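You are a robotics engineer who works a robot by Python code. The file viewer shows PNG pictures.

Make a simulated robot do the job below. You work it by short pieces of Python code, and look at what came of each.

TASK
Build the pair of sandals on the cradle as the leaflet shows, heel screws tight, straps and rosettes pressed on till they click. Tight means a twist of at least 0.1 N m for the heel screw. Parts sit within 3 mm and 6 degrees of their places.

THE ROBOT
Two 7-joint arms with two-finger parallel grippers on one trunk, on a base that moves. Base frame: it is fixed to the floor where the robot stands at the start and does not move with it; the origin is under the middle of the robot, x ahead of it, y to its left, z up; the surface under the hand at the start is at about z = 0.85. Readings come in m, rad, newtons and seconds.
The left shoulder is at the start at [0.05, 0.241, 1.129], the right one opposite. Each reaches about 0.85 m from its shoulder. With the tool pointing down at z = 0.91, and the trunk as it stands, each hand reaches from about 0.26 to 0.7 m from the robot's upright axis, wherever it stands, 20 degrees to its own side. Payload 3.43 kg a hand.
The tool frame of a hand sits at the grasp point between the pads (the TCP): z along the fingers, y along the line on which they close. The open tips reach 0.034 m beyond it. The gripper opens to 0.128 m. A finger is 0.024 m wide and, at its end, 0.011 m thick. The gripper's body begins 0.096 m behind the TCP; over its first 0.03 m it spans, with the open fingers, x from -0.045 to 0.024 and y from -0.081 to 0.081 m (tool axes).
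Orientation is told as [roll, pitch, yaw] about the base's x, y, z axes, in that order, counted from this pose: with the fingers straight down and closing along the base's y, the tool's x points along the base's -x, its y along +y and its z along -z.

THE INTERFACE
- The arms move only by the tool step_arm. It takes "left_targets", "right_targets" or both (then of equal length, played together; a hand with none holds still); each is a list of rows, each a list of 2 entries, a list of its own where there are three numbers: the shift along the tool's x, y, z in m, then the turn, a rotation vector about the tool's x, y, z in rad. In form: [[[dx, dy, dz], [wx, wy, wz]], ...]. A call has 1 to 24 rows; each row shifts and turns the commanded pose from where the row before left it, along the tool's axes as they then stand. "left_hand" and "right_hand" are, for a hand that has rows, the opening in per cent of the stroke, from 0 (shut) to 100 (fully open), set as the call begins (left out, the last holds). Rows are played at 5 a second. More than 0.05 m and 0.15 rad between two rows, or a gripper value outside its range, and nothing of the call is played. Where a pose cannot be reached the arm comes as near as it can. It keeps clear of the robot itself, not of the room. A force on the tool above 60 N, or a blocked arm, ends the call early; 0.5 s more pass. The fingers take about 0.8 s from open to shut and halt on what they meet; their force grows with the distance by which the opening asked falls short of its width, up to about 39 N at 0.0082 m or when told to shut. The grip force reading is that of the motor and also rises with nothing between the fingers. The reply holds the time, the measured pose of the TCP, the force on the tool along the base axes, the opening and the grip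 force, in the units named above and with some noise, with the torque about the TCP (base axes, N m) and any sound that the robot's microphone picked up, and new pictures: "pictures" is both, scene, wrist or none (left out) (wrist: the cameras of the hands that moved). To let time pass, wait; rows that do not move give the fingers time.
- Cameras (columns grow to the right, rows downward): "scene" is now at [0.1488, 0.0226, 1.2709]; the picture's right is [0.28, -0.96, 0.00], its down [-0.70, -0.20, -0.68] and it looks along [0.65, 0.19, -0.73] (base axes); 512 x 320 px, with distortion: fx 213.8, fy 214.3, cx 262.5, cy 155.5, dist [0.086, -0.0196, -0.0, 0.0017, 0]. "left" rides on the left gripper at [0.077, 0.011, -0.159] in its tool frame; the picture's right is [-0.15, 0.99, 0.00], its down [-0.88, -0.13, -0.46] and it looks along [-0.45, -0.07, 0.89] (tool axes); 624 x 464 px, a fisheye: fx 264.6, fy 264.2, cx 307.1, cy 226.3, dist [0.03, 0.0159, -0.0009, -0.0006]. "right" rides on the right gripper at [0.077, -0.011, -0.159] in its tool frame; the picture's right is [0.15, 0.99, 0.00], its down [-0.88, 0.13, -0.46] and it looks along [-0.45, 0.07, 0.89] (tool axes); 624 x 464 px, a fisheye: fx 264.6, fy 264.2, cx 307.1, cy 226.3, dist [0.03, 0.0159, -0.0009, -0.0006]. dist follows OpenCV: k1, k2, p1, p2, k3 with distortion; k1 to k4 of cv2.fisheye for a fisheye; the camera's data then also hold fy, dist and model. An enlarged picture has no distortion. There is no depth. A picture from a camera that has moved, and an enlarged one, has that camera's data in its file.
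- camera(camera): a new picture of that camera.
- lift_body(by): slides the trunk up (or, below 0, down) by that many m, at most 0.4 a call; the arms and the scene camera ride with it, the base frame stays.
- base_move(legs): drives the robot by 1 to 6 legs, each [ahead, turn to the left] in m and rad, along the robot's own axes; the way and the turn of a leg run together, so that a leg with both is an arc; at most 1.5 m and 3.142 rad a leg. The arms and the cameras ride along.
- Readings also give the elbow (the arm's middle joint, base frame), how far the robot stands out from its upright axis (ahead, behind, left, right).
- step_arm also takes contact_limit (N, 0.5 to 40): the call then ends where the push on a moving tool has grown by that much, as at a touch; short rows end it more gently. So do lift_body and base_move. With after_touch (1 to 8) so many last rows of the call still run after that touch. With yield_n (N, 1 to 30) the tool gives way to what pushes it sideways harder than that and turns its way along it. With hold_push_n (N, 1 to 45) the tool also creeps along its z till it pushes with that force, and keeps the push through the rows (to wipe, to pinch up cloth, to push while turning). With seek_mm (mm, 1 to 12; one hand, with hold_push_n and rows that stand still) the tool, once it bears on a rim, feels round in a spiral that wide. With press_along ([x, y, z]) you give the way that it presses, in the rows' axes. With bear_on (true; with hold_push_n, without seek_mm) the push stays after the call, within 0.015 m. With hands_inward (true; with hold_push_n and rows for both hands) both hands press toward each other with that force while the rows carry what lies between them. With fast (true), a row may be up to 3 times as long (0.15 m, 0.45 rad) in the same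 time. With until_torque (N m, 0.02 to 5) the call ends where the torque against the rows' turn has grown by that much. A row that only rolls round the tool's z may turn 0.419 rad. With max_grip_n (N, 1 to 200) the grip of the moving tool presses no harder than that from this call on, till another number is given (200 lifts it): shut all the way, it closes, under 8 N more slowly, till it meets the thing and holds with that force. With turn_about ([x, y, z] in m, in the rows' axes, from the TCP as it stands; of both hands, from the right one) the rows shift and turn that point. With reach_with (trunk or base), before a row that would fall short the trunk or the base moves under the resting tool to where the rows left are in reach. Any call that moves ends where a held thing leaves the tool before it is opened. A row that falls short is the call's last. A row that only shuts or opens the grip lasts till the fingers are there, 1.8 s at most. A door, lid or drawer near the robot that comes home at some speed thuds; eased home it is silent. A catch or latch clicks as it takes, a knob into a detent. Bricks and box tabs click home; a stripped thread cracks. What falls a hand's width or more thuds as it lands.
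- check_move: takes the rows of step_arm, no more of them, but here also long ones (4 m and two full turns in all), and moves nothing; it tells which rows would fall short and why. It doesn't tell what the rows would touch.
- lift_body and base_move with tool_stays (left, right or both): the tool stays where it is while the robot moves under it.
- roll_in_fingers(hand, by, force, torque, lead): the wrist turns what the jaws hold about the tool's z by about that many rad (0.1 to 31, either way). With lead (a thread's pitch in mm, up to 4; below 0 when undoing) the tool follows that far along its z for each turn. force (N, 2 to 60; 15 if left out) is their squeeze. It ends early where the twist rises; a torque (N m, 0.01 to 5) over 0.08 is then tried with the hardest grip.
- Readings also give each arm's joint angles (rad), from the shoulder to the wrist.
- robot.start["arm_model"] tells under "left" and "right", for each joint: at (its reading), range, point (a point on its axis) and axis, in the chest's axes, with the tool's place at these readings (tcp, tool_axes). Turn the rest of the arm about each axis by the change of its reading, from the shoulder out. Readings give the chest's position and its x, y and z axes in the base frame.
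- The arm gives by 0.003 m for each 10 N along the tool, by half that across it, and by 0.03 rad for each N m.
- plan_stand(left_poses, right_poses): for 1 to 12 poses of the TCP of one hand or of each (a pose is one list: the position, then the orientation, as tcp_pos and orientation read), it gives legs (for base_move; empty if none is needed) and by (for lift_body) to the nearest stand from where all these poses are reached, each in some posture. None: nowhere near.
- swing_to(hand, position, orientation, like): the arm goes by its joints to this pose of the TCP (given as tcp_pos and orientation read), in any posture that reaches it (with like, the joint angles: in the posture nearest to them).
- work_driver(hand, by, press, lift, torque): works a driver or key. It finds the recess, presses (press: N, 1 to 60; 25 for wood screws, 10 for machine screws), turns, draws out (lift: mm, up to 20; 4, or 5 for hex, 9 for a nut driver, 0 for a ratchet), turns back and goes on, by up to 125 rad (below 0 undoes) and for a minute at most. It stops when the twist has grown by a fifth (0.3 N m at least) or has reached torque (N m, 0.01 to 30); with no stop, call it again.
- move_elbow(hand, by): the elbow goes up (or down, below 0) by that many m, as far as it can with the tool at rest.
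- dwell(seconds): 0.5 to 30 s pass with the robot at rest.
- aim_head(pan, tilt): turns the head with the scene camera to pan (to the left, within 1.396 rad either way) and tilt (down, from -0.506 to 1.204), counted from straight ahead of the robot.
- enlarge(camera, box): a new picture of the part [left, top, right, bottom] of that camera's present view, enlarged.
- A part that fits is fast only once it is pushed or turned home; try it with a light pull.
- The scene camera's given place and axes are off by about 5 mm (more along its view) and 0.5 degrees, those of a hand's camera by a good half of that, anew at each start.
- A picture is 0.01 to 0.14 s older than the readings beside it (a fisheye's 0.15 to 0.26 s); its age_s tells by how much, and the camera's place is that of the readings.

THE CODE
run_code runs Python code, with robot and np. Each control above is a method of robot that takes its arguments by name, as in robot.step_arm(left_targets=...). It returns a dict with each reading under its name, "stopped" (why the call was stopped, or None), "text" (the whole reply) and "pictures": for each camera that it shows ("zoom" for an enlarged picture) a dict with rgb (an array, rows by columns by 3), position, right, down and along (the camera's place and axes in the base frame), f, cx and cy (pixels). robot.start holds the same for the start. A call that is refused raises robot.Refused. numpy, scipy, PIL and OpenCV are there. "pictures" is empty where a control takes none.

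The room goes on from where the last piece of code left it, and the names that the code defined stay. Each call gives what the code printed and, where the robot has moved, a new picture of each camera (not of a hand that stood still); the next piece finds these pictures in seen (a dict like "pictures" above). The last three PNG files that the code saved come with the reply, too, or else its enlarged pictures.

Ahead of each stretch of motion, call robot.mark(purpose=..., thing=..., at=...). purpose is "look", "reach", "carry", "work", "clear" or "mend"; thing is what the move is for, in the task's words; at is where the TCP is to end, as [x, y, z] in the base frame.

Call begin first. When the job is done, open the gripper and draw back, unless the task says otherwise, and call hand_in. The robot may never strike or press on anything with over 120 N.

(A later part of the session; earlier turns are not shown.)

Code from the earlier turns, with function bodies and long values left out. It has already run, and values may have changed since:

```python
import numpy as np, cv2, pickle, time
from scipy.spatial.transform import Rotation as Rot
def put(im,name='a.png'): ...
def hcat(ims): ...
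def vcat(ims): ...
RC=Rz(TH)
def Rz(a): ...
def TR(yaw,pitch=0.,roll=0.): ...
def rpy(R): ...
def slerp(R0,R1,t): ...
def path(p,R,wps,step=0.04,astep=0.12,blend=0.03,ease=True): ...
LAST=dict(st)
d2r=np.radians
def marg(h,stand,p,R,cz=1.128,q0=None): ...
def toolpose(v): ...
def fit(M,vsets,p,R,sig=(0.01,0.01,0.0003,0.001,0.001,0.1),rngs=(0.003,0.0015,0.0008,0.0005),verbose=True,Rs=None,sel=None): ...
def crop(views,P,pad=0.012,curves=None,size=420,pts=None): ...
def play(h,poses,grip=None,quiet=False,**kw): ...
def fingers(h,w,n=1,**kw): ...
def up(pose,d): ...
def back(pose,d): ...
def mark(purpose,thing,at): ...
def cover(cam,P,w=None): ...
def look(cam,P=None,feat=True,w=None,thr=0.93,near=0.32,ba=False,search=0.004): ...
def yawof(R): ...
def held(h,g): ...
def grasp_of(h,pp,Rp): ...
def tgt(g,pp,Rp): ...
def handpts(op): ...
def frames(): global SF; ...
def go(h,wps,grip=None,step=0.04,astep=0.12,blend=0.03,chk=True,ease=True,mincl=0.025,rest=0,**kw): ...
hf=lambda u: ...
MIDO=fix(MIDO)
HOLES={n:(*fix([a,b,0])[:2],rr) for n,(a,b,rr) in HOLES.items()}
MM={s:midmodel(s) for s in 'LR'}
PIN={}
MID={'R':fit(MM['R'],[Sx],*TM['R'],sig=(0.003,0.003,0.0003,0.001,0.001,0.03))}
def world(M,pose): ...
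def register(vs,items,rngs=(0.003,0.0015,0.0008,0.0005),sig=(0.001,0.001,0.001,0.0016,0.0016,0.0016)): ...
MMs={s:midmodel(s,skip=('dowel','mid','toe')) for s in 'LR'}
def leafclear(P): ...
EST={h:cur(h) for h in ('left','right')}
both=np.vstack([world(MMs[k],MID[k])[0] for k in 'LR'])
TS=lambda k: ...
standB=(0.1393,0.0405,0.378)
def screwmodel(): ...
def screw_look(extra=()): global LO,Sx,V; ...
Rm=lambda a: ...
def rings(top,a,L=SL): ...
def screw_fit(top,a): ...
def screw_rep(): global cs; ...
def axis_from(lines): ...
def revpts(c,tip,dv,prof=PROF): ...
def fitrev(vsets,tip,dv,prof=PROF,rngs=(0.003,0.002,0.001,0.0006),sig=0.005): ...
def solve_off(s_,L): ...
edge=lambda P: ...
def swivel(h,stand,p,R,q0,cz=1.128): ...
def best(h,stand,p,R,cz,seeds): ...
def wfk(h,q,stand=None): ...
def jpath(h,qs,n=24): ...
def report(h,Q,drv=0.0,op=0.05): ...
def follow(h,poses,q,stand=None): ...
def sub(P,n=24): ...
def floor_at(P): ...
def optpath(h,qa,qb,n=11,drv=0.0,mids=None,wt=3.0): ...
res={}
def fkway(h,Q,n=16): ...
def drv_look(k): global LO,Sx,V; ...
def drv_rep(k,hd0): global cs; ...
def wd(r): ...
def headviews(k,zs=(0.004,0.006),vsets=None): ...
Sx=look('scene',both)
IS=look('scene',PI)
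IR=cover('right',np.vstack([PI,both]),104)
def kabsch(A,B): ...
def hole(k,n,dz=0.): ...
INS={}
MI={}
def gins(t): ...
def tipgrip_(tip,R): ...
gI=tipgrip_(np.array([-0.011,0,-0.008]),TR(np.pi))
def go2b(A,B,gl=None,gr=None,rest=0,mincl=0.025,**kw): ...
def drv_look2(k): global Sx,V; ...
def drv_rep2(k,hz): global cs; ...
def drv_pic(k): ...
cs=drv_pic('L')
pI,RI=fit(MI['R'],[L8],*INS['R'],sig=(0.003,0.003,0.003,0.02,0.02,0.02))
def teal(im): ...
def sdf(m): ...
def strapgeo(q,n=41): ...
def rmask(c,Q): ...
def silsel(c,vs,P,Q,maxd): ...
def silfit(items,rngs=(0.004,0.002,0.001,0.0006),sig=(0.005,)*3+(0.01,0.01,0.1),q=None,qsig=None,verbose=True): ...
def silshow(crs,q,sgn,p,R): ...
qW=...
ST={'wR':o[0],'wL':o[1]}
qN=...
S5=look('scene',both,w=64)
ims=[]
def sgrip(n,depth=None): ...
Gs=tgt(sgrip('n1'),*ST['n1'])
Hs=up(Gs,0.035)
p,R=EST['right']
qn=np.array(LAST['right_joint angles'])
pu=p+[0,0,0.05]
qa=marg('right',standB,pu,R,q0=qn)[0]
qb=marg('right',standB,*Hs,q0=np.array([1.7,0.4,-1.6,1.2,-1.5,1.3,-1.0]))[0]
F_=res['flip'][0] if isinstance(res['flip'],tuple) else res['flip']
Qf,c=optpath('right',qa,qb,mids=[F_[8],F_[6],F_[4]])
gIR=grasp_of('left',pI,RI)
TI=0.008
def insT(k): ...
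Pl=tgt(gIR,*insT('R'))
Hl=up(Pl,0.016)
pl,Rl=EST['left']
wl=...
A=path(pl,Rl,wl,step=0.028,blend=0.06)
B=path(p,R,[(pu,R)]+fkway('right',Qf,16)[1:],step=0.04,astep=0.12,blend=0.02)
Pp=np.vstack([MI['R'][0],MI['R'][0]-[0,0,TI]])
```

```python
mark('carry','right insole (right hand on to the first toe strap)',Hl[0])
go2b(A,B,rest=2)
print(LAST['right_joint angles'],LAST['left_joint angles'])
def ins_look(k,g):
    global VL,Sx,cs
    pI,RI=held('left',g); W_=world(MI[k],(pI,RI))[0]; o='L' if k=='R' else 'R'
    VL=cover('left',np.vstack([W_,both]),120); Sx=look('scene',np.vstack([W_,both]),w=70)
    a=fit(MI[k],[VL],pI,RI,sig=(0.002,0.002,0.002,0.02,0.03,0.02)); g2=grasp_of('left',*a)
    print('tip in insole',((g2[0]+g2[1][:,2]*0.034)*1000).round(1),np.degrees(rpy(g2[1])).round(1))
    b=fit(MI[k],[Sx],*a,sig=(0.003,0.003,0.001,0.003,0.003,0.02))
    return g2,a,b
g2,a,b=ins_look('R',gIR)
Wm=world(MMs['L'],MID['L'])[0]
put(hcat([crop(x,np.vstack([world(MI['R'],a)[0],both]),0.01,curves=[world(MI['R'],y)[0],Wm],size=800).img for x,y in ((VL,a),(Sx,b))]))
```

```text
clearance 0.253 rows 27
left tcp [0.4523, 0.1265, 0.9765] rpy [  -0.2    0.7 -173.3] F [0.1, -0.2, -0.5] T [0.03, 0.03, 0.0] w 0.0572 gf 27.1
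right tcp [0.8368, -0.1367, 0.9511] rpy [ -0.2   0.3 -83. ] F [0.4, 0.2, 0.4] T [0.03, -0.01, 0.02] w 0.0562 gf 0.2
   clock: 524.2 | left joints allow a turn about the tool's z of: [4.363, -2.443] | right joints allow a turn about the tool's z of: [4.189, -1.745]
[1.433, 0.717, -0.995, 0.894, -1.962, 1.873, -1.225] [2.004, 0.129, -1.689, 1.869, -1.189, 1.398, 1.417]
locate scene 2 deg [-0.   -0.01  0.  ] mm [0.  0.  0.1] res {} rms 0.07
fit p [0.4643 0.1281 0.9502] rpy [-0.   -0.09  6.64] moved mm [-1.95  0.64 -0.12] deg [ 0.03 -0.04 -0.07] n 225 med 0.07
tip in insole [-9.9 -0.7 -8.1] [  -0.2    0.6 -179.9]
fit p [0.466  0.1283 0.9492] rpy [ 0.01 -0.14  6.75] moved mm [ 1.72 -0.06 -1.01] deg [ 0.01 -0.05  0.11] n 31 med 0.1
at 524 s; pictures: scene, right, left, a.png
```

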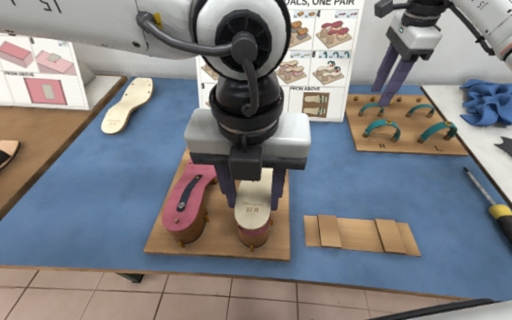

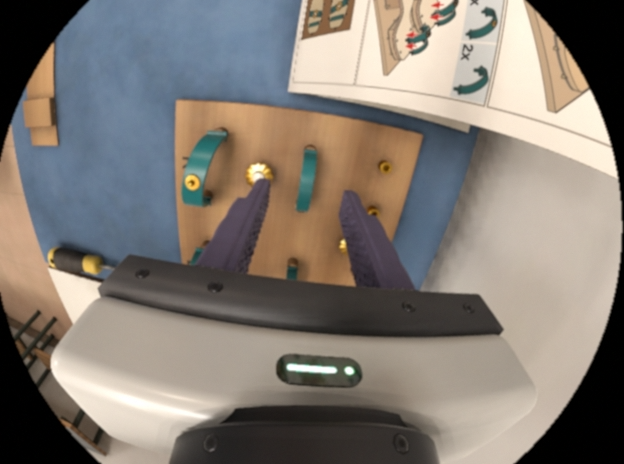

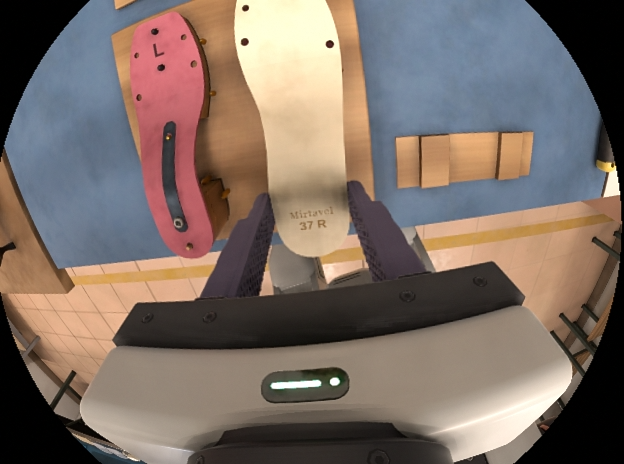

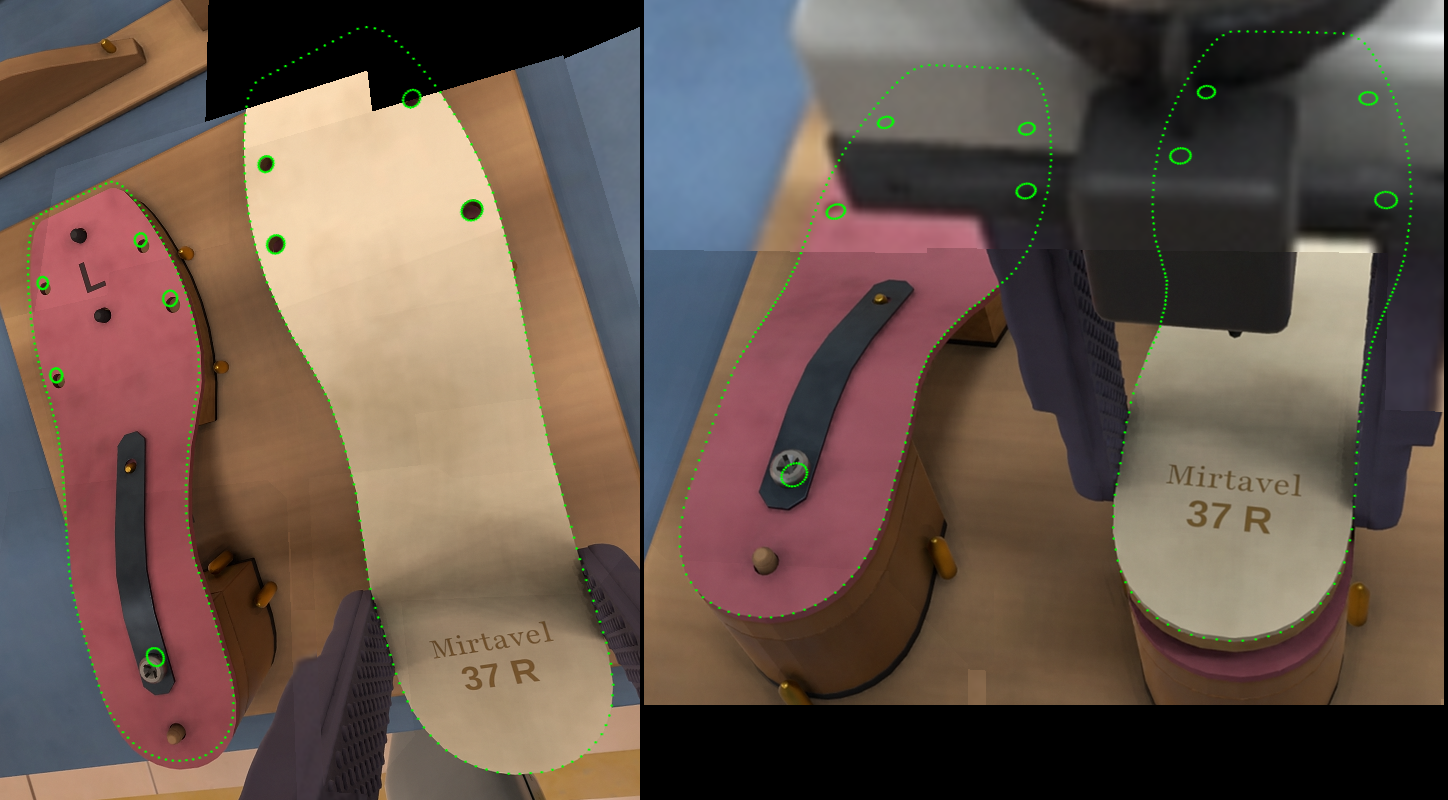

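```python
register(VL,[(MM['L'],MID['L'])],rngs=(0.004,0.002,0.001,0.0005),sig=(0.002,)*3+(0.002,)*3)
a=fit(MI['R'],[VL],*held('left',gIR),sig=(0.002,0.002,0.002,0.02,0.03,0.02))
c_=fit(MI['R'],[VL,Sx],*a,sig=(0.002,0.002,0.002,0.02,0.03,0.02))
def ins_err(k,a):
    T=insT(k)
    for nme,u in (('heel',-0.045),('toe',0.15)):
        x=np.array([u,0,float(hf(u))]); print(nme,(((a[0]+a[1]@x)-(T[0]+T[1]@x))@RC*1000).round(1),end=' ')
    print('deg',np.degrees(Rot.from_matrix(T[1].T@a[1]).as_rotvec()).round(2))
ins_err('R',a); ins_err('R',b); ins_err('R',c_)
g2=grasp_of('left',*a); print('tip in insole',((g2[0]+g2[1][:,2]*0.034)*1000).round(1),np.degrees(rpy(g2[1])).round(1))
put(crop(VL,np.vstack([world(MI['R'],a)[0],both]),0.01,curves=[world(MI['R'],a)[0],Wm],size=900).img)
```

```text
register left mm [ 2.65  0.47 -0.53] deg [ 0.07 -0.12  0.05]
fit p [0.4673 0.1288 0.9495] rpy [ 0.05 -0.23  6.69] moved mm [ 0.08  0.02 -0.06] deg [ 0.    0.05 -0.01] n 225 med 0.07
fit p [0.4669 0.1287 0.9491] rpy [ 0.1  -0.51  6.67] moved mm [-0.35 -0.02 -0.35] deg [ 0.06 -0.28 -0.02] n 255 med 0.08
heel [ 1.1  0.9 15.1] toe [ 1.2  0.9 15.7] deg [ 0.08 -0.17 -0.02]
heel [-0.2  0.6 14.8] toe [-0.2  0.7 15.1] deg [ 0.04 -0.09  0.04]
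heel [ 0.8  0.9 14.5] toe [ 1.1  0.9 16. ] deg [ 0.14 -0.45 -0.04]
tip in insole [-12.   -0.1  -8.1] [  -0.3    0.7 -179.9]
at 524 s; pictures: a.png
```

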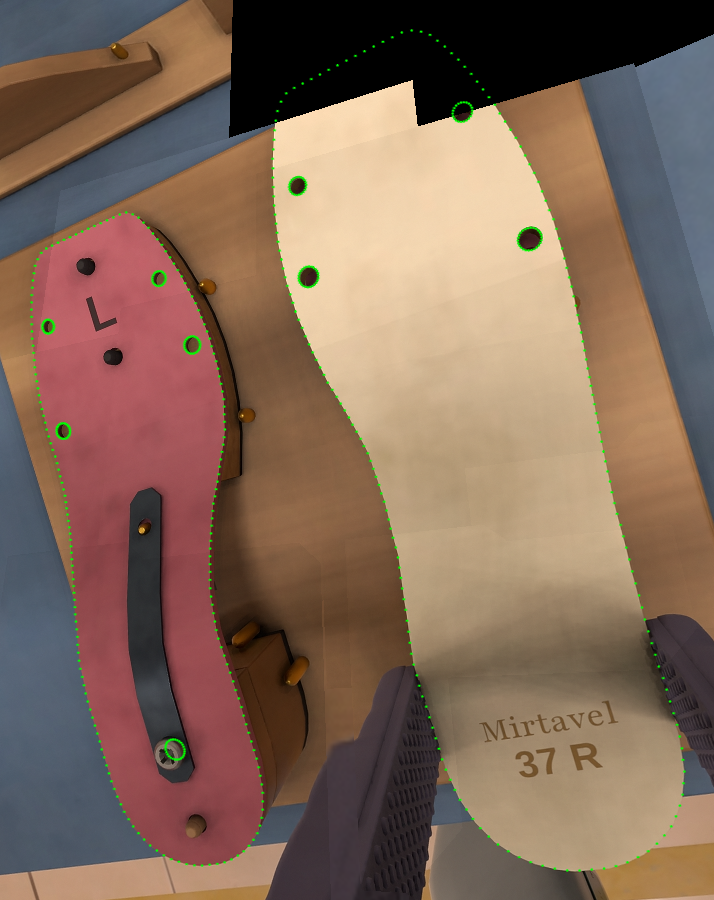

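```python
p,R=EST['left']; d=RC@np.array([-0.0006,-0.0007,0])
mark('carry','right insole',p+d-[0,0,0.015])
go('left',[(p+d-[0,0,0.006],R)],step=0.006,ease=False)
r=go('left',[(p+d-[0,0,0.0175],R)],step=0.003,ease=False,contact_limit=4)
def ins_chk(k,g):
    global VL,Sx
    pI,RI=held('left',g); W_=world(MI[k],(pI,RI))[0]
    VL=cover('left',np.vstack([W_,both]),120); Sx=look('scene',np.vstack([W_,both]),w=70)
    register(VL,[(MM['L'],MID['L'])] if k=='R' else [(MI['R'],INP['R'])],rngs=(0.004,0.002,0.001,0.0005),sig=(0.002,)*3+(0.002,)*3)
    a=fit(MI[k],[VL],*held('left',g),sig=(0.002,0.002,0.002,0.02,0.03,0.02),verbose=False); ins_err(k,a)
    g2=grasp_of('left',*a); print('tip in insole',((g2[0]+g2[1][:,2]*0.034)*1000).round(1),np.degrees(rpy(g2[1])).round(1))
    b=fit(MI[k],[Sx],*a,sig=(0.003,0.003,0.0005,0.002,0.002,0.02),verbose=False); ins_err(k,b)
    H=[a[0]+a[1]@np.array([-0.06,0,-0.02]),a[0]+a[1]@np.array([0.0,0.03,0]),a[0]+a[1]@np.array([0.0,-0.03,0])]
    put(hcat([crop(Sx,H,0.012,size=700).img,crop(VL,[a[0]+a[1]@hole(k,n) for n in ('wi','wo','ni','no')],0.012,size=700).img])); return a
a=ins_chk('R',g2)
```

```text
left tcp [0.4501, 0.1257, 0.9698] rpy [  -0.2    0.7 -173.4] F [-0.3, -0.4, -0.4] T [-0.03, 0.04, 0.05] w 0.0572 gf 26.8
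   clock: 525.0 | left joints allow a turn about the tool's z of: [4.538, -2.443]
left tcp [0.4506, 0.1273, 0.9624] rpy [  -0.2    0.7 -173.4] F [-0.1, -0.2, 0.8] T [-0.04, 0.04, 0.03] w 0.0572 gf 27.8
   clock: 526.4 | left joints allow a turn about the tool's z of: [4.363, -2.269] | stopped in row 4 (left hand): the force on the tool changed by as much as was asked; the commanded pose now lies on the row's line, as far along as the tool got
locate scene 2 deg [-0. -0.  0.] mm [0.  0.  0.1] res {} rms 0.07
register left mm [ 2.44 -0.32 -0.36] deg [ 0.09 -0.1   0.07]
heel [-0.5  0.   1.5] toe [-0.4 -0.   1.7] deg [ 0.15 -0.03 -0.04]
tip in insole [-12.   -0.1  -8.2] [  -0.2    0.7 -179.9]
heel [-0.9  0.   1.7] toe [-0.9  0.3  1.8] deg [ 0.15 -0.02  0.04]
at 526 s; pictures: scene, left, a.png
```

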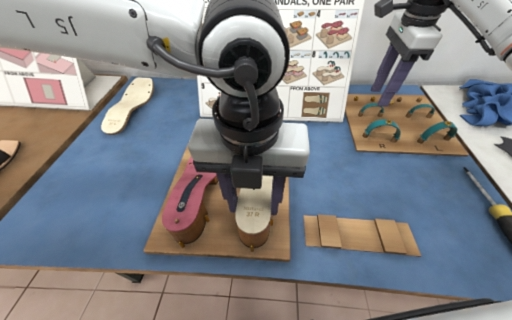

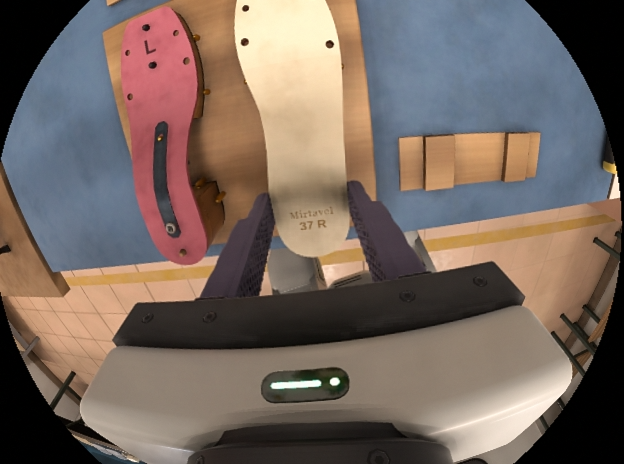

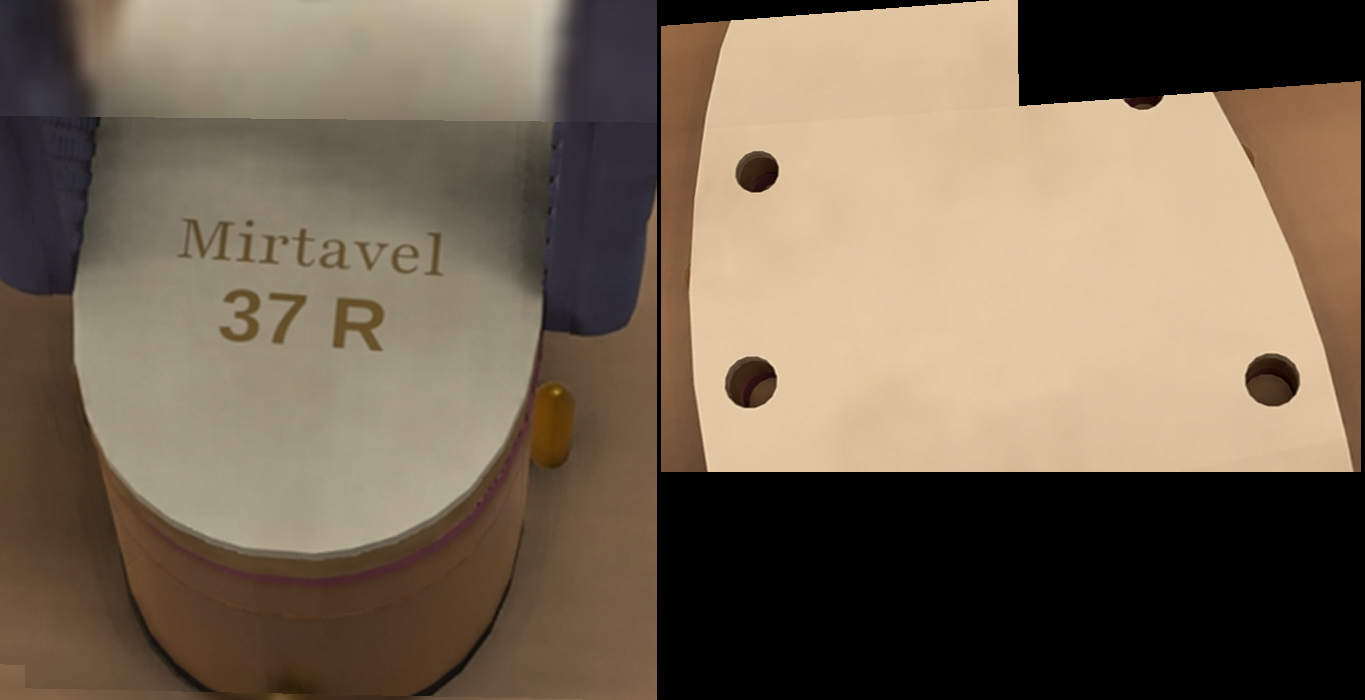

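```python
p,R=EST['left']
mark('work','right insole',p-[0,0,0.002])
r=go('left',[(p+RC@np.array([0.0002,0,-0.005]),R)],step=0.0012,ease=False,contact_limit=9)
a=ins_chk('R',g2)
```

```text
left tcp [0.4506, 0.1273, 0.9624] rpy [  -0.2    0.7 -173.3] F [0.8, -0.5, -0.1] T [-0.02, 0.08, -0.02] w 0.0572 gf 26.9
   clock: 528.0 | left joints allow a turn about the tool's z of: [4.363, -2.269] | stopped in row 5 (left hand): the force on the tool changed by as much as was asked; the commanded pose now lies on the row's line, as far along as the tool got
locate scene 2 deg [-0.   -0.01  0.  ] mm [0.  0.  0.1] res {} rms 0.06
register left mm [ 2.37 -0.42 -0.31] deg [ 0.07 -0.11 -0.01]
heel [-0.5 -0.   1.6] toe [-0.5 -0.1  1.7] deg [ 0.07 -0.05 -0.04]
tip in insole [-12.   -0.   -8.2] [  -0.3    0.7 -180. ]
heel [-1.  -0.   1.8] toe [-0.9  0.3  1.9] deg [ 0.07 -0.04  0.06]
at 528 s; pictures: scene, a.png
```

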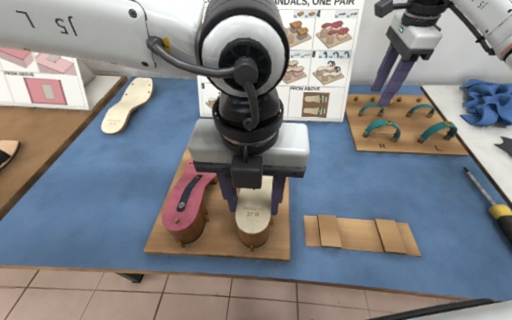

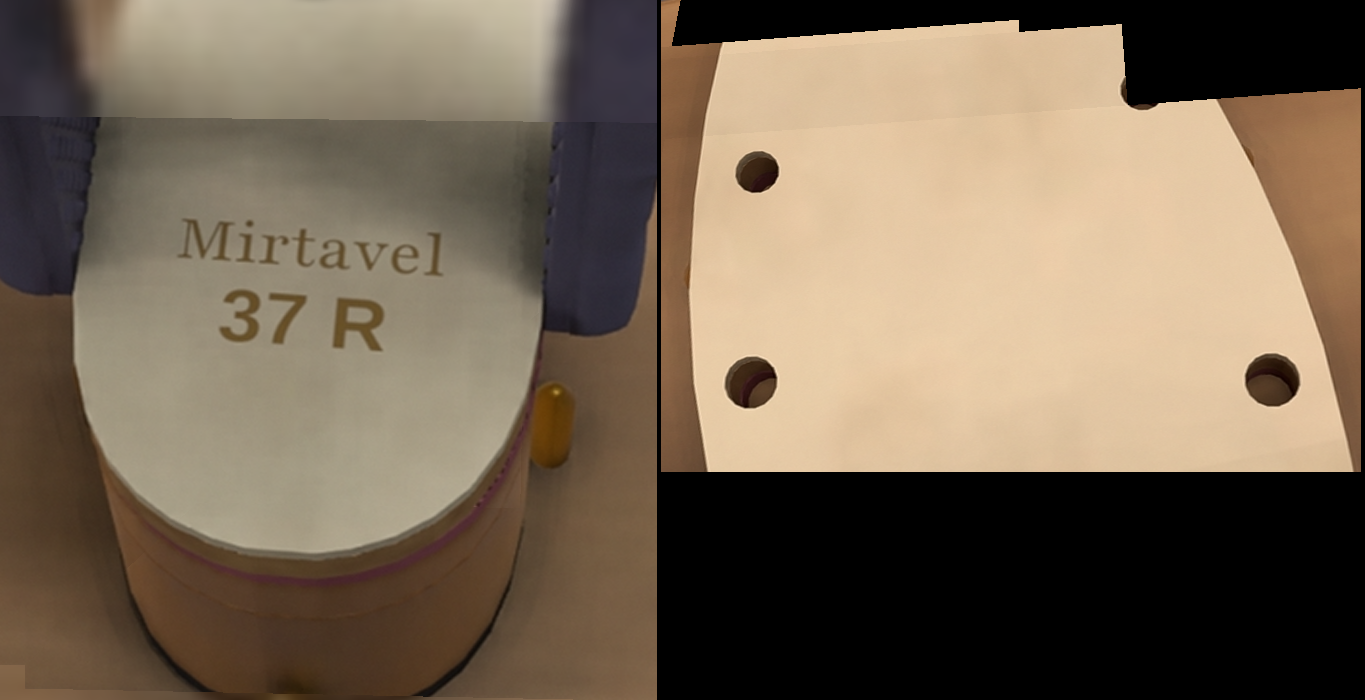

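```python
ims=[]
for vs in (IS,IR):
    row=[]
    for u in (-0.03,0.10,0.16):
        O_=MI['L'][0]; O_=O_[np.abs(O_[:,0]-u)<0.02]; O_=O_[(O_[:,1]<0)]; O_=O_[[np.min(np.linalg.norm((MIDO*[1,-1,1]-x)[:,:2],axis=1))<0.001 for x in O_]]
        P_=fit(MI['L'],[vs],*INS['L'],sig=(0.003,0.003,0.0003,0.003,0.003,0.01),verbose=False)
        W3=[(O_-[0,0,t])@P_[1].T+P_[0] for t in (0,0.007,0.0095)]
        row.append(crop(vs,np.vstack(W3),0.004,curves=W3,size=520).img)
    ims.append(hcat(row))
put(vcat(ims))
```

```text
at 528 s; pictures: a.png
```

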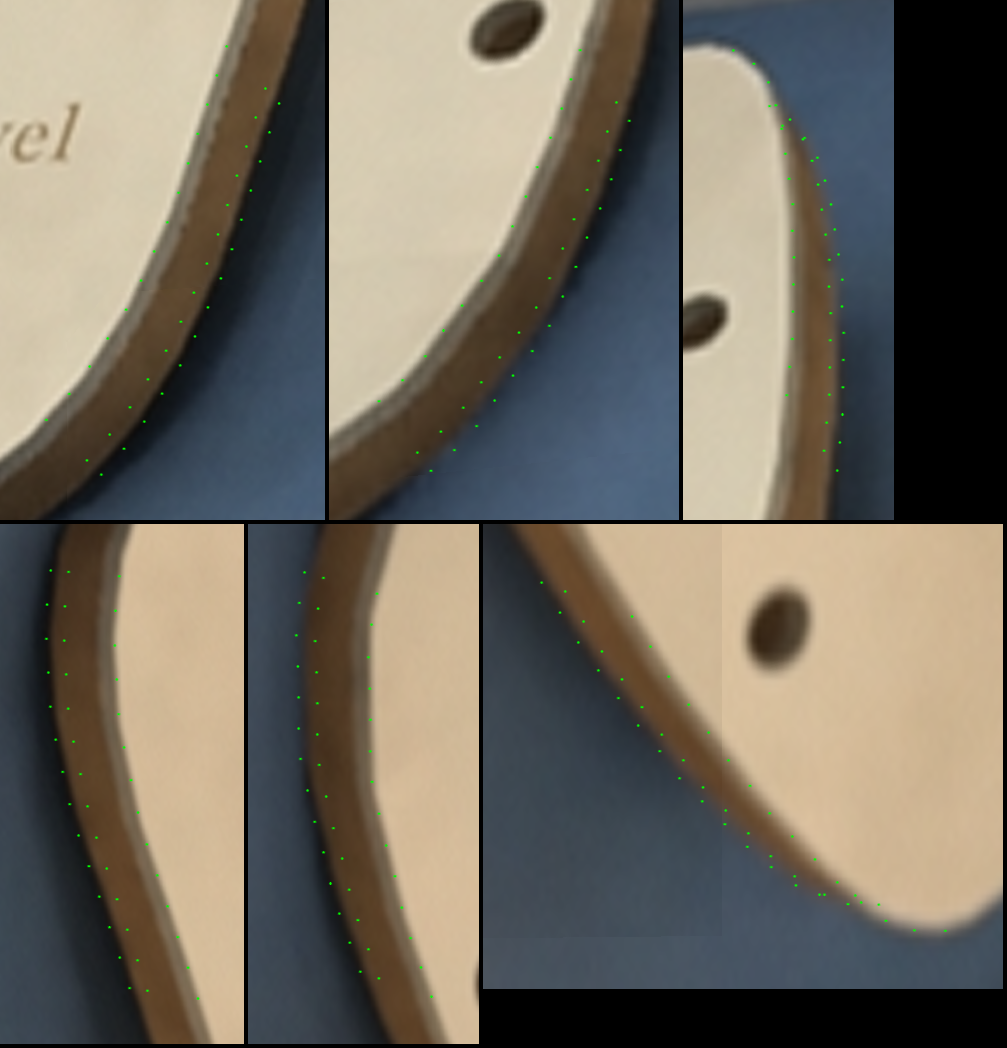

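```python
TI=0.009
p,R=EST['left']; G=tgt(gI,*INS['L'])
mark('clear','right insole',p+[0,0,0.03])
fingers('left',0.082)
mark('reach','left insole',G[0])
go('left',[(p+[0,0,0.045],R),(np.array([0.56,0.40,1.01]),slerp(R,G[1],0.6)),back(G,0.06),G],step=0.035,blend=0.05,rest=2)
Sx=look('scene',both,w=64)
INP={'R':fit(MI['R'],[Sx],*insT('R'),sig=(0.002,0.002,0.0007,0.003,0.003,0.02))}; ins_err('R',INP['R'])
WL=world(MI['L'],INS['L'])[0]
L9=cover('left',WL,120); register(L9,[(MI['L'],INS['L'])],sig=(0.002,)*3+(0.002,)*3)
g=grasp_of('left',*INS['L']); print('tip in insole frame',((g[0]+g[1][:,2]*0.034)*1000).round(1),np.degrees(rpy(g[1])).round(1))
put(crop(Sx,both,0.015,size=900,curves=[world(MI['R'],INP['R'])[0]]).img)
```

```text
left tcp [0.4505, 0.1272, 0.9623] rpy [  -0.3    0.7 -173.2] F [0.2, 0.3, 0.6] T [0.01, 0.02, 0.04] w 0.0821 gf 0.1
   clock: 528.7 | left joints allow a turn about the tool's z of: [4.363, -2.269]
left tcp [0.6694, 0.5672, 0.8947] rpy [  -0.3   14.8 -173.4] F [-0.2, 0.0, 0.0] T [-0.02, 0.0, 0.0] w 0.0821 gf 0.0
   clock: 532.8 | left joints allow a turn about the tool's z of: [2.967, -2.967]
locate scene 2 deg [-0.   -0.01 -0.  ] mm [0.  0.  0.1] res {} rms 0.09
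fit p [0.4661 0.1274 0.9352] rpy [-0.05  0.    6.84] moved mm [-0.21 -0.33 -0.05] deg [-0.02  0.06  0.13] n 292 med 0.04
heel [-0.2 -0.4 -0. ] toe [-0.3 -0.  -0.2] deg [-0.02  0.06  0.13]
register left mm [2.34 1.59 1.11] deg [-0.03 -0.08 -0.09]
tip in insole frame [-12.    0.5  -7.7] [ -0.   -0.3 179.9]
at 533 s; pictures: scene, left, a.png
```

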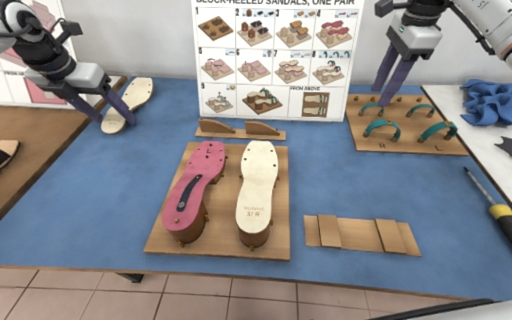

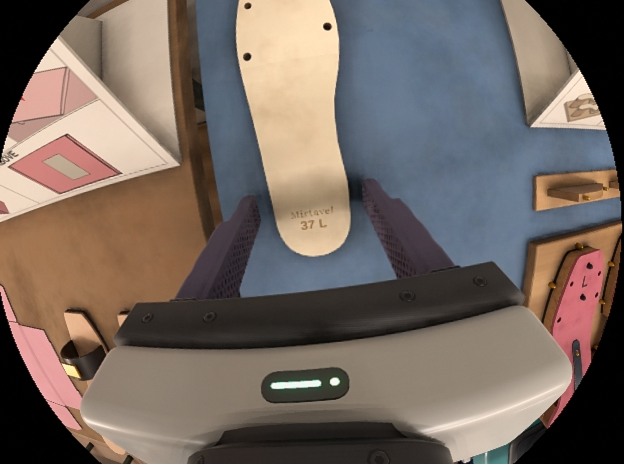

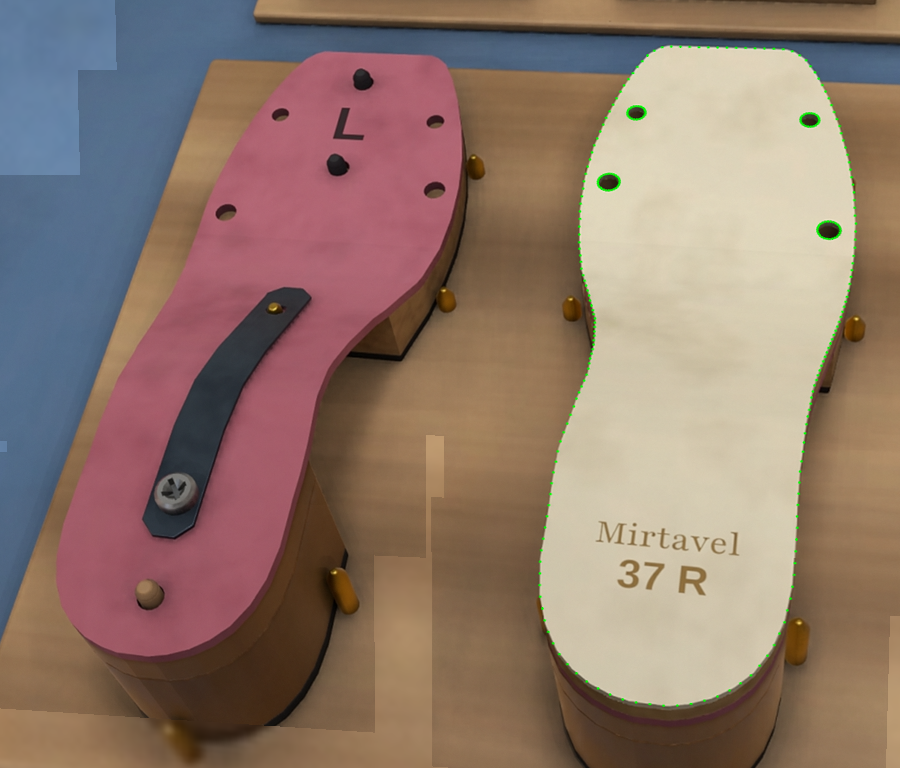

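```python
fingers('left',0.0)
L10=cover('left',WL,120); 
import copy
def inhand(k,g):
    """grasp of the held insole from the hand's camera alone"""
    pI,RI=held('left',g); vs=cover('left',world(MI[k],(pI,RI))[0],120); tp=toolpose(vs[0]); Rp=tp[1]@g[1].T
    a=fit(MI[k],[vs],tp[0]-Rp@g[0],Rp,sig=(0.003,0.003,0.003,0.02,0.03,0.02),verbose=False); g2=(a[1].T@(tp[0]-a[0]),a[1].T@tp[1])
    print('tip in insole',((g2[0]+g2[1][:,2]*0.034)*1000).round(1),np.degrees(rpy(g2[1])).round(1)); return g2
gIL=inhand('L',g)
Pl=tgt(gIL,*insT('L')); Hl=up(Pl,0.014); pl,Rl=EST['left']
wl=[(pl+[-0.005,0,0.05],Rl),(np.array([0.50,0.44,1.012]),Hl[1]),(np.array([0.45,0.31,1.005]),Hl[1]),(Hl[0]+[0,0.004,0.02],Hl[1]),Hl]
A=path(pl,Rl,wl,step=0.028,blend=0.06)
Pp=np.vstack([MI['L'][0],MI['L'][0]-[0,0,TI]])
cl=[leafclear(Pp@(a[1]@gIL[1].T).T+a[0]-a[1]@gIL[1].T@gIL[0]) for a in A]; print(min(cl)); assert min(cl)>0.035
assert 0.055<LAST['left_grip_width']<0.06
mark('carry','left insole',Hl[0])
go('left',wl,step=0.028,blend=0.06,rest=2)
a=ins_chk('L',gIL)
```

```text
left tcp [0.6713, 0.5673, 0.8957] rpy [  -0.3   14.8 -173.4] F [-0.1, -0.7, 0.9] T [-0.01, -0.01, 0.03] w 0.0576 gf 26.8
   clock: 534.4 | left joints allow a turn about the tool's z of: [2.967, -2.967]
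tip in insole [-11.1  -0.1  -8.3] [ -0.1  -0.1 179.7]
0.10231242852176618
left tcp [0.4395, 0.2469, 0.973] rpy [   0.1   -0.2 -173.4] F [-0.1, 0.3, -0.6] T [0.01, 0.05, 0.02] w 0.0576 gf 26.8
   clock: 538.7 | left joints allow a turn about the tool's z of: [4.189, -2.443]
locate scene 2 deg [-0.   -0.01  0.  ] mm [0.  0.  0.1] res {} rms 0.06
register left mm [ 1.89  0.93 -0.42] deg [-0.07 -0.13 -0.04]
heel [ 0.8 -2.1 10.9] toe [ 0.9 -1.5 11.4] deg [-0.17 -0.13  0.19]
tip in insole [-11.2  -0.1  -8.2] [ -0.1  -0.1 179.7]
heel [ 0.5 -1.8 10.9] toe [ 0.6 -1.2 11.3] deg [-0.18 -0.12  0.22]
at 539 s; pictures: scene, left, a.png
```

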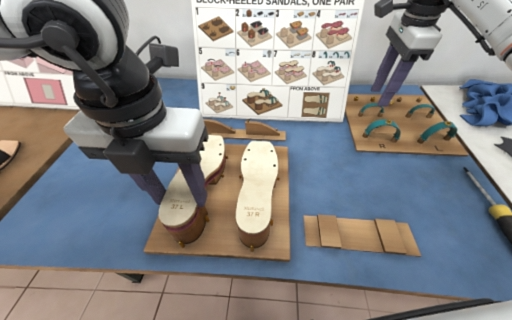

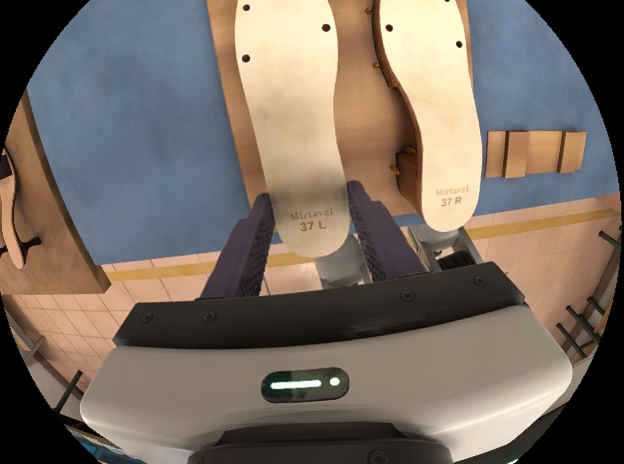

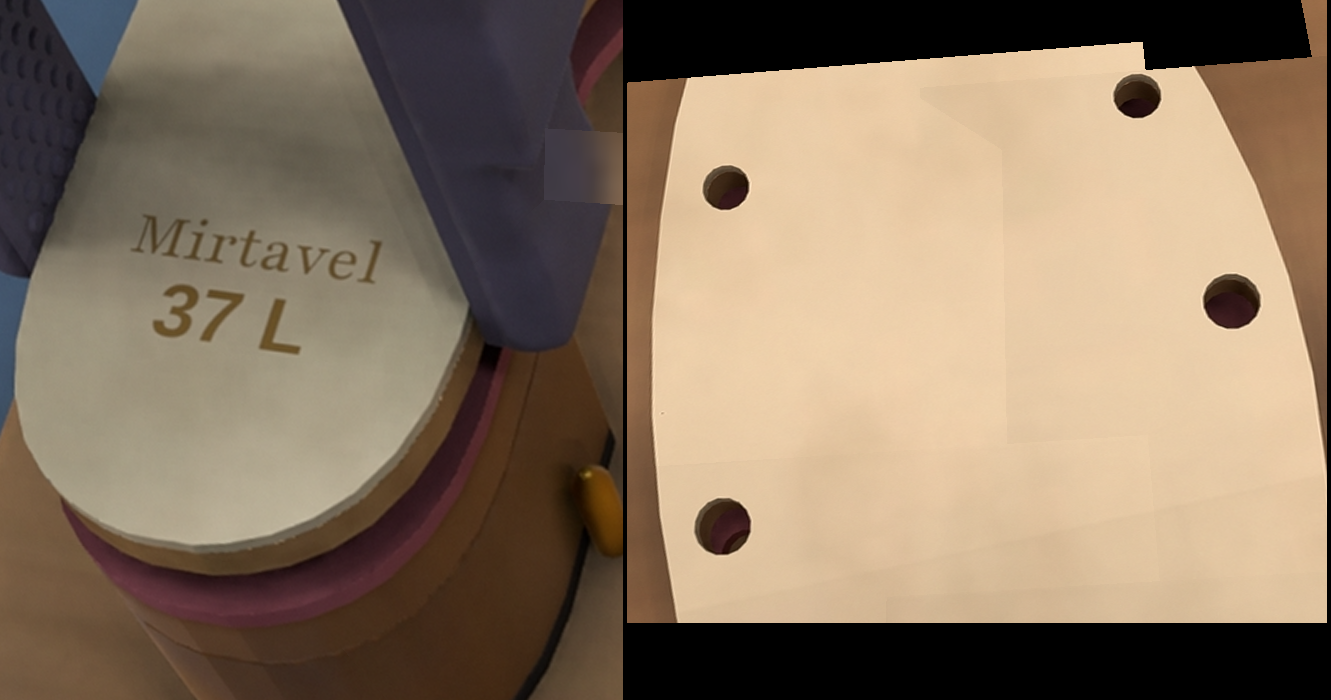

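```python
p,R=EST['left']; d=RC@np.array([-0.0005,0.0016,0]); R2=Rz(d2r(-0.15))@R
mark('carry','left insole',p+d-[0,0,0.011])
r=go('left',[(p+d-[0,0,0.003],R2),(p+d-[0,0,0.014],R2)],step=0.0025,blend=0.001,ease=False,contact_limit=6)
a=ins_chk('L',gIL)
```

```text
left tcp [0.4366, 0.2481, 0.963] rpy [  -0.1    0.3 -173.4] F [-0.7, 0.0, 0.3] T [-0.02, 0.02, 0.03] w 0.0576 gf 26.8
   clock: 540.7 | left joints allow a turn about the tool's z of: [4.189, -2.443] | stopped in row 6 (left hand): the force on the tool changed by as much as was asked; the commanded pose now lies on the row's line, as far along as the tool got
locate scene 2 deg [-0.   -0.01  0.  ] mm [0.  0.  0.1] res {} rms 0.06
register left mm [ 2.71  1.67 -0.43] deg [-0.15 -0.24 -0.03]
heel [-0.1  0.1 -0.3] toe [0.8 0.7 4.3] deg [-0.24 -1.35  0.23]
tip in insole [-11.2  -0.1  -8.3] [ -0.2  -0.8 179.7]
heel [-0.4  0.3 -0.3] toe [0.5 0.8 4.3] deg [-0.24 -1.34  0.18]
at 541 s; pictures: scene, left, a.png
```

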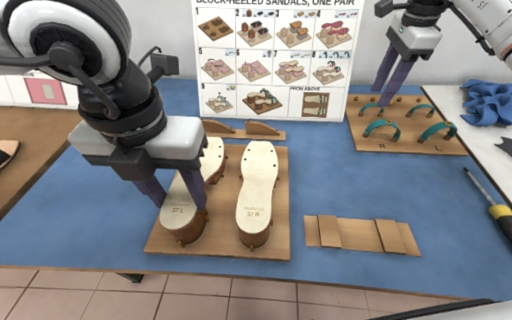

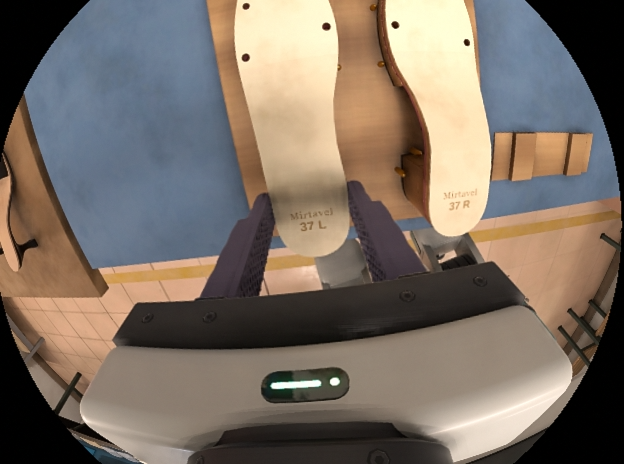

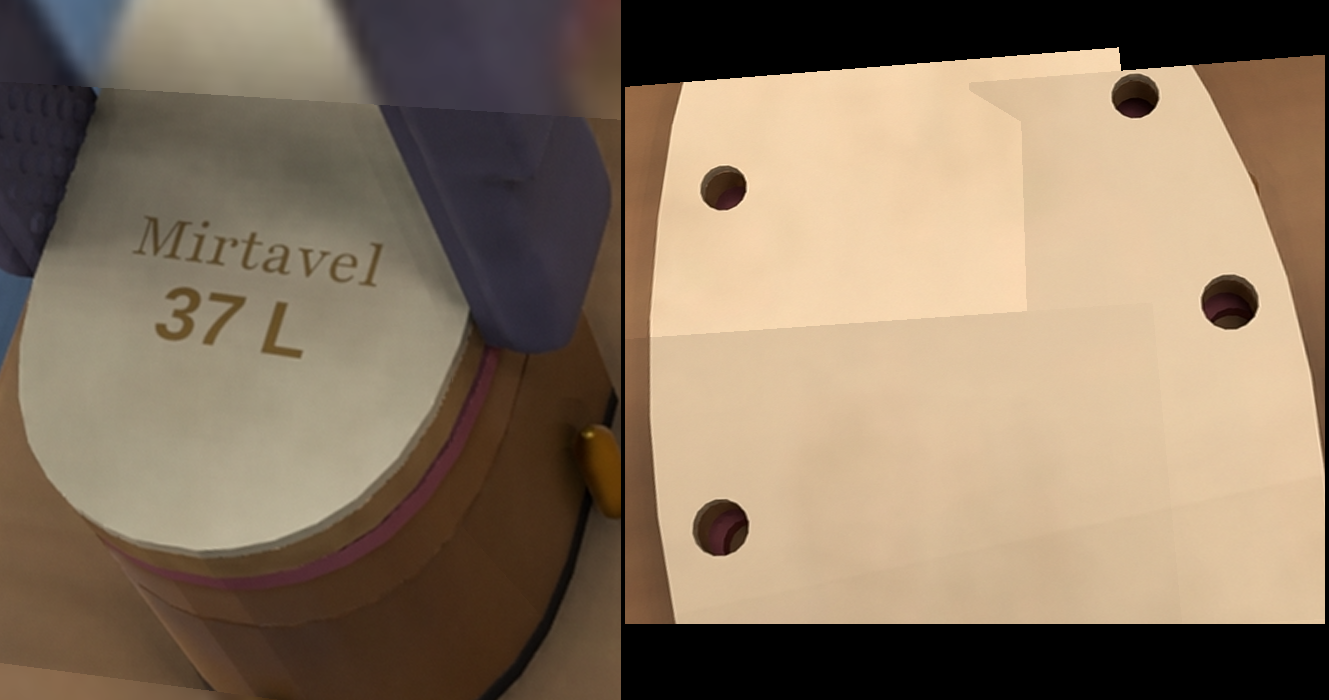

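```python
p,R=EST['left']; c0=a[0]+a[1]@np.array([-0.02,0,-0.009])
def about(pose,c,Rr,d=0): return (c+Rr@(pose[0]-c)+d,Rr@pose[1])
P1=about((p,R),c0,Rz(d2r(-0.25)),RC@np.array([-0.0002,0,0.0002])); P2=about(P1,c0,Rot.from_rotvec(RC[:,1]*d2r(1.5)).as_matrix())
mark('work','left insole',P2[0])
play('left',[P1,((P1[0]+P2[0])/2,slerp(P1[1],P2[1],0.5)),P2,P2,P2])
a=ins_chk('L',gIL)
```

```text
left tcp [0.4379, 0.2507, 0.9653] rpy [  -0.1   -0.8 -173.9] F [-2.7, 0.3, 3.5] T [0.06, -0.17, 0.14] w 0.0576 gf 26.8
   clock: 541.7 | left joints allow a turn about the tool's z of: [4.189, -2.443]
locate scene 2 deg [-0.   -0.01  0.  ] mm [0.  0.  0.1] res {} rms 0.06
register left mm [ 2.2   0.63 -1.44] deg [-0.12 -0.19  0.  ]
heel [0.4 0.9 1.6] toe [ 0.7 -0.2  3.1] deg [-0.19 -0.42 -0.28]
tip in insole [-11.3  -0.1  -8.3] [ -0.3  -1.  179.7]
heel [0.1 1.1 1.6] toe [ 0.4 -0.2  3.1] deg [-0.2  -0.42 -0.34]
at 542 s; pictures: scene, a.png
```

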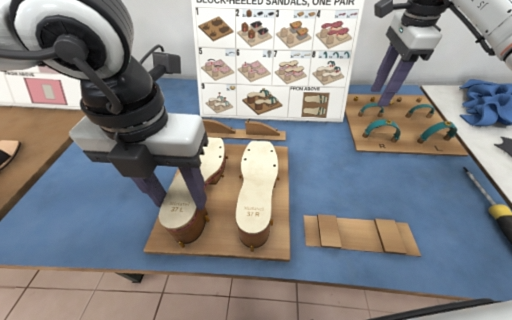

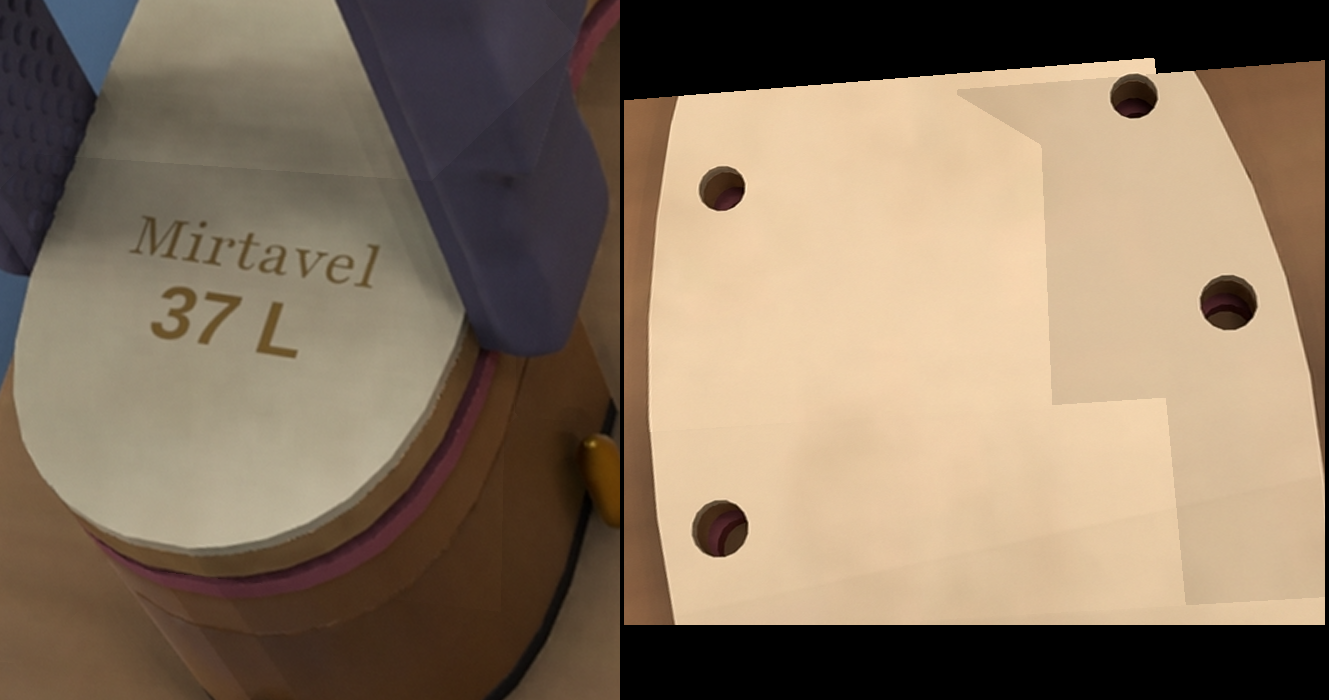

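```python
p,R=EST['left']; d=RC@np.array([-0.0009,-0.0005,0]); R2=Rz(d2r(0.15))@R
r=go('left',[(p+d,R2),(p+d-[0,0,0.0035],R2)],step=0.0012,blend=0.0003,ease=False,contact_limit=7)
a=ins_chk('L',gIL)
```

```text
left tcp [0.4381, 0.2495, 0.9619] rpy [  -0.1   -1.5 -173.9] F [-0.9, -0.4, 3.9] T [-0.04, -0.02, -0.02] w 0.0576 gf 27.0
   clock: 542.7 | left joints allow a turn about the tool's z of: [4.189, -2.443]
locate scene 2 deg [-0.   -0.01  0.  ] mm [0.  0.  0.1] res {} rms 0.06
register left mm [ 2.09  1.06 -0.19] deg [-0.1  -0.34 -0.11]
heel [ 0.2  1.  -0.5] toe [ 0.3 -0.6 -0.3] deg [-0.34 -0.06 -0.39]
tip in insole [-11.3  -0.1  -8.3] [ -0.3  -1.3 179.7]
heel [-0.1  1.1 -0.4] toe [-0.   0.2 -0.3] deg [-0.34 -0.05 -0.18]
at 543 s; pictures: scene, a.png
```

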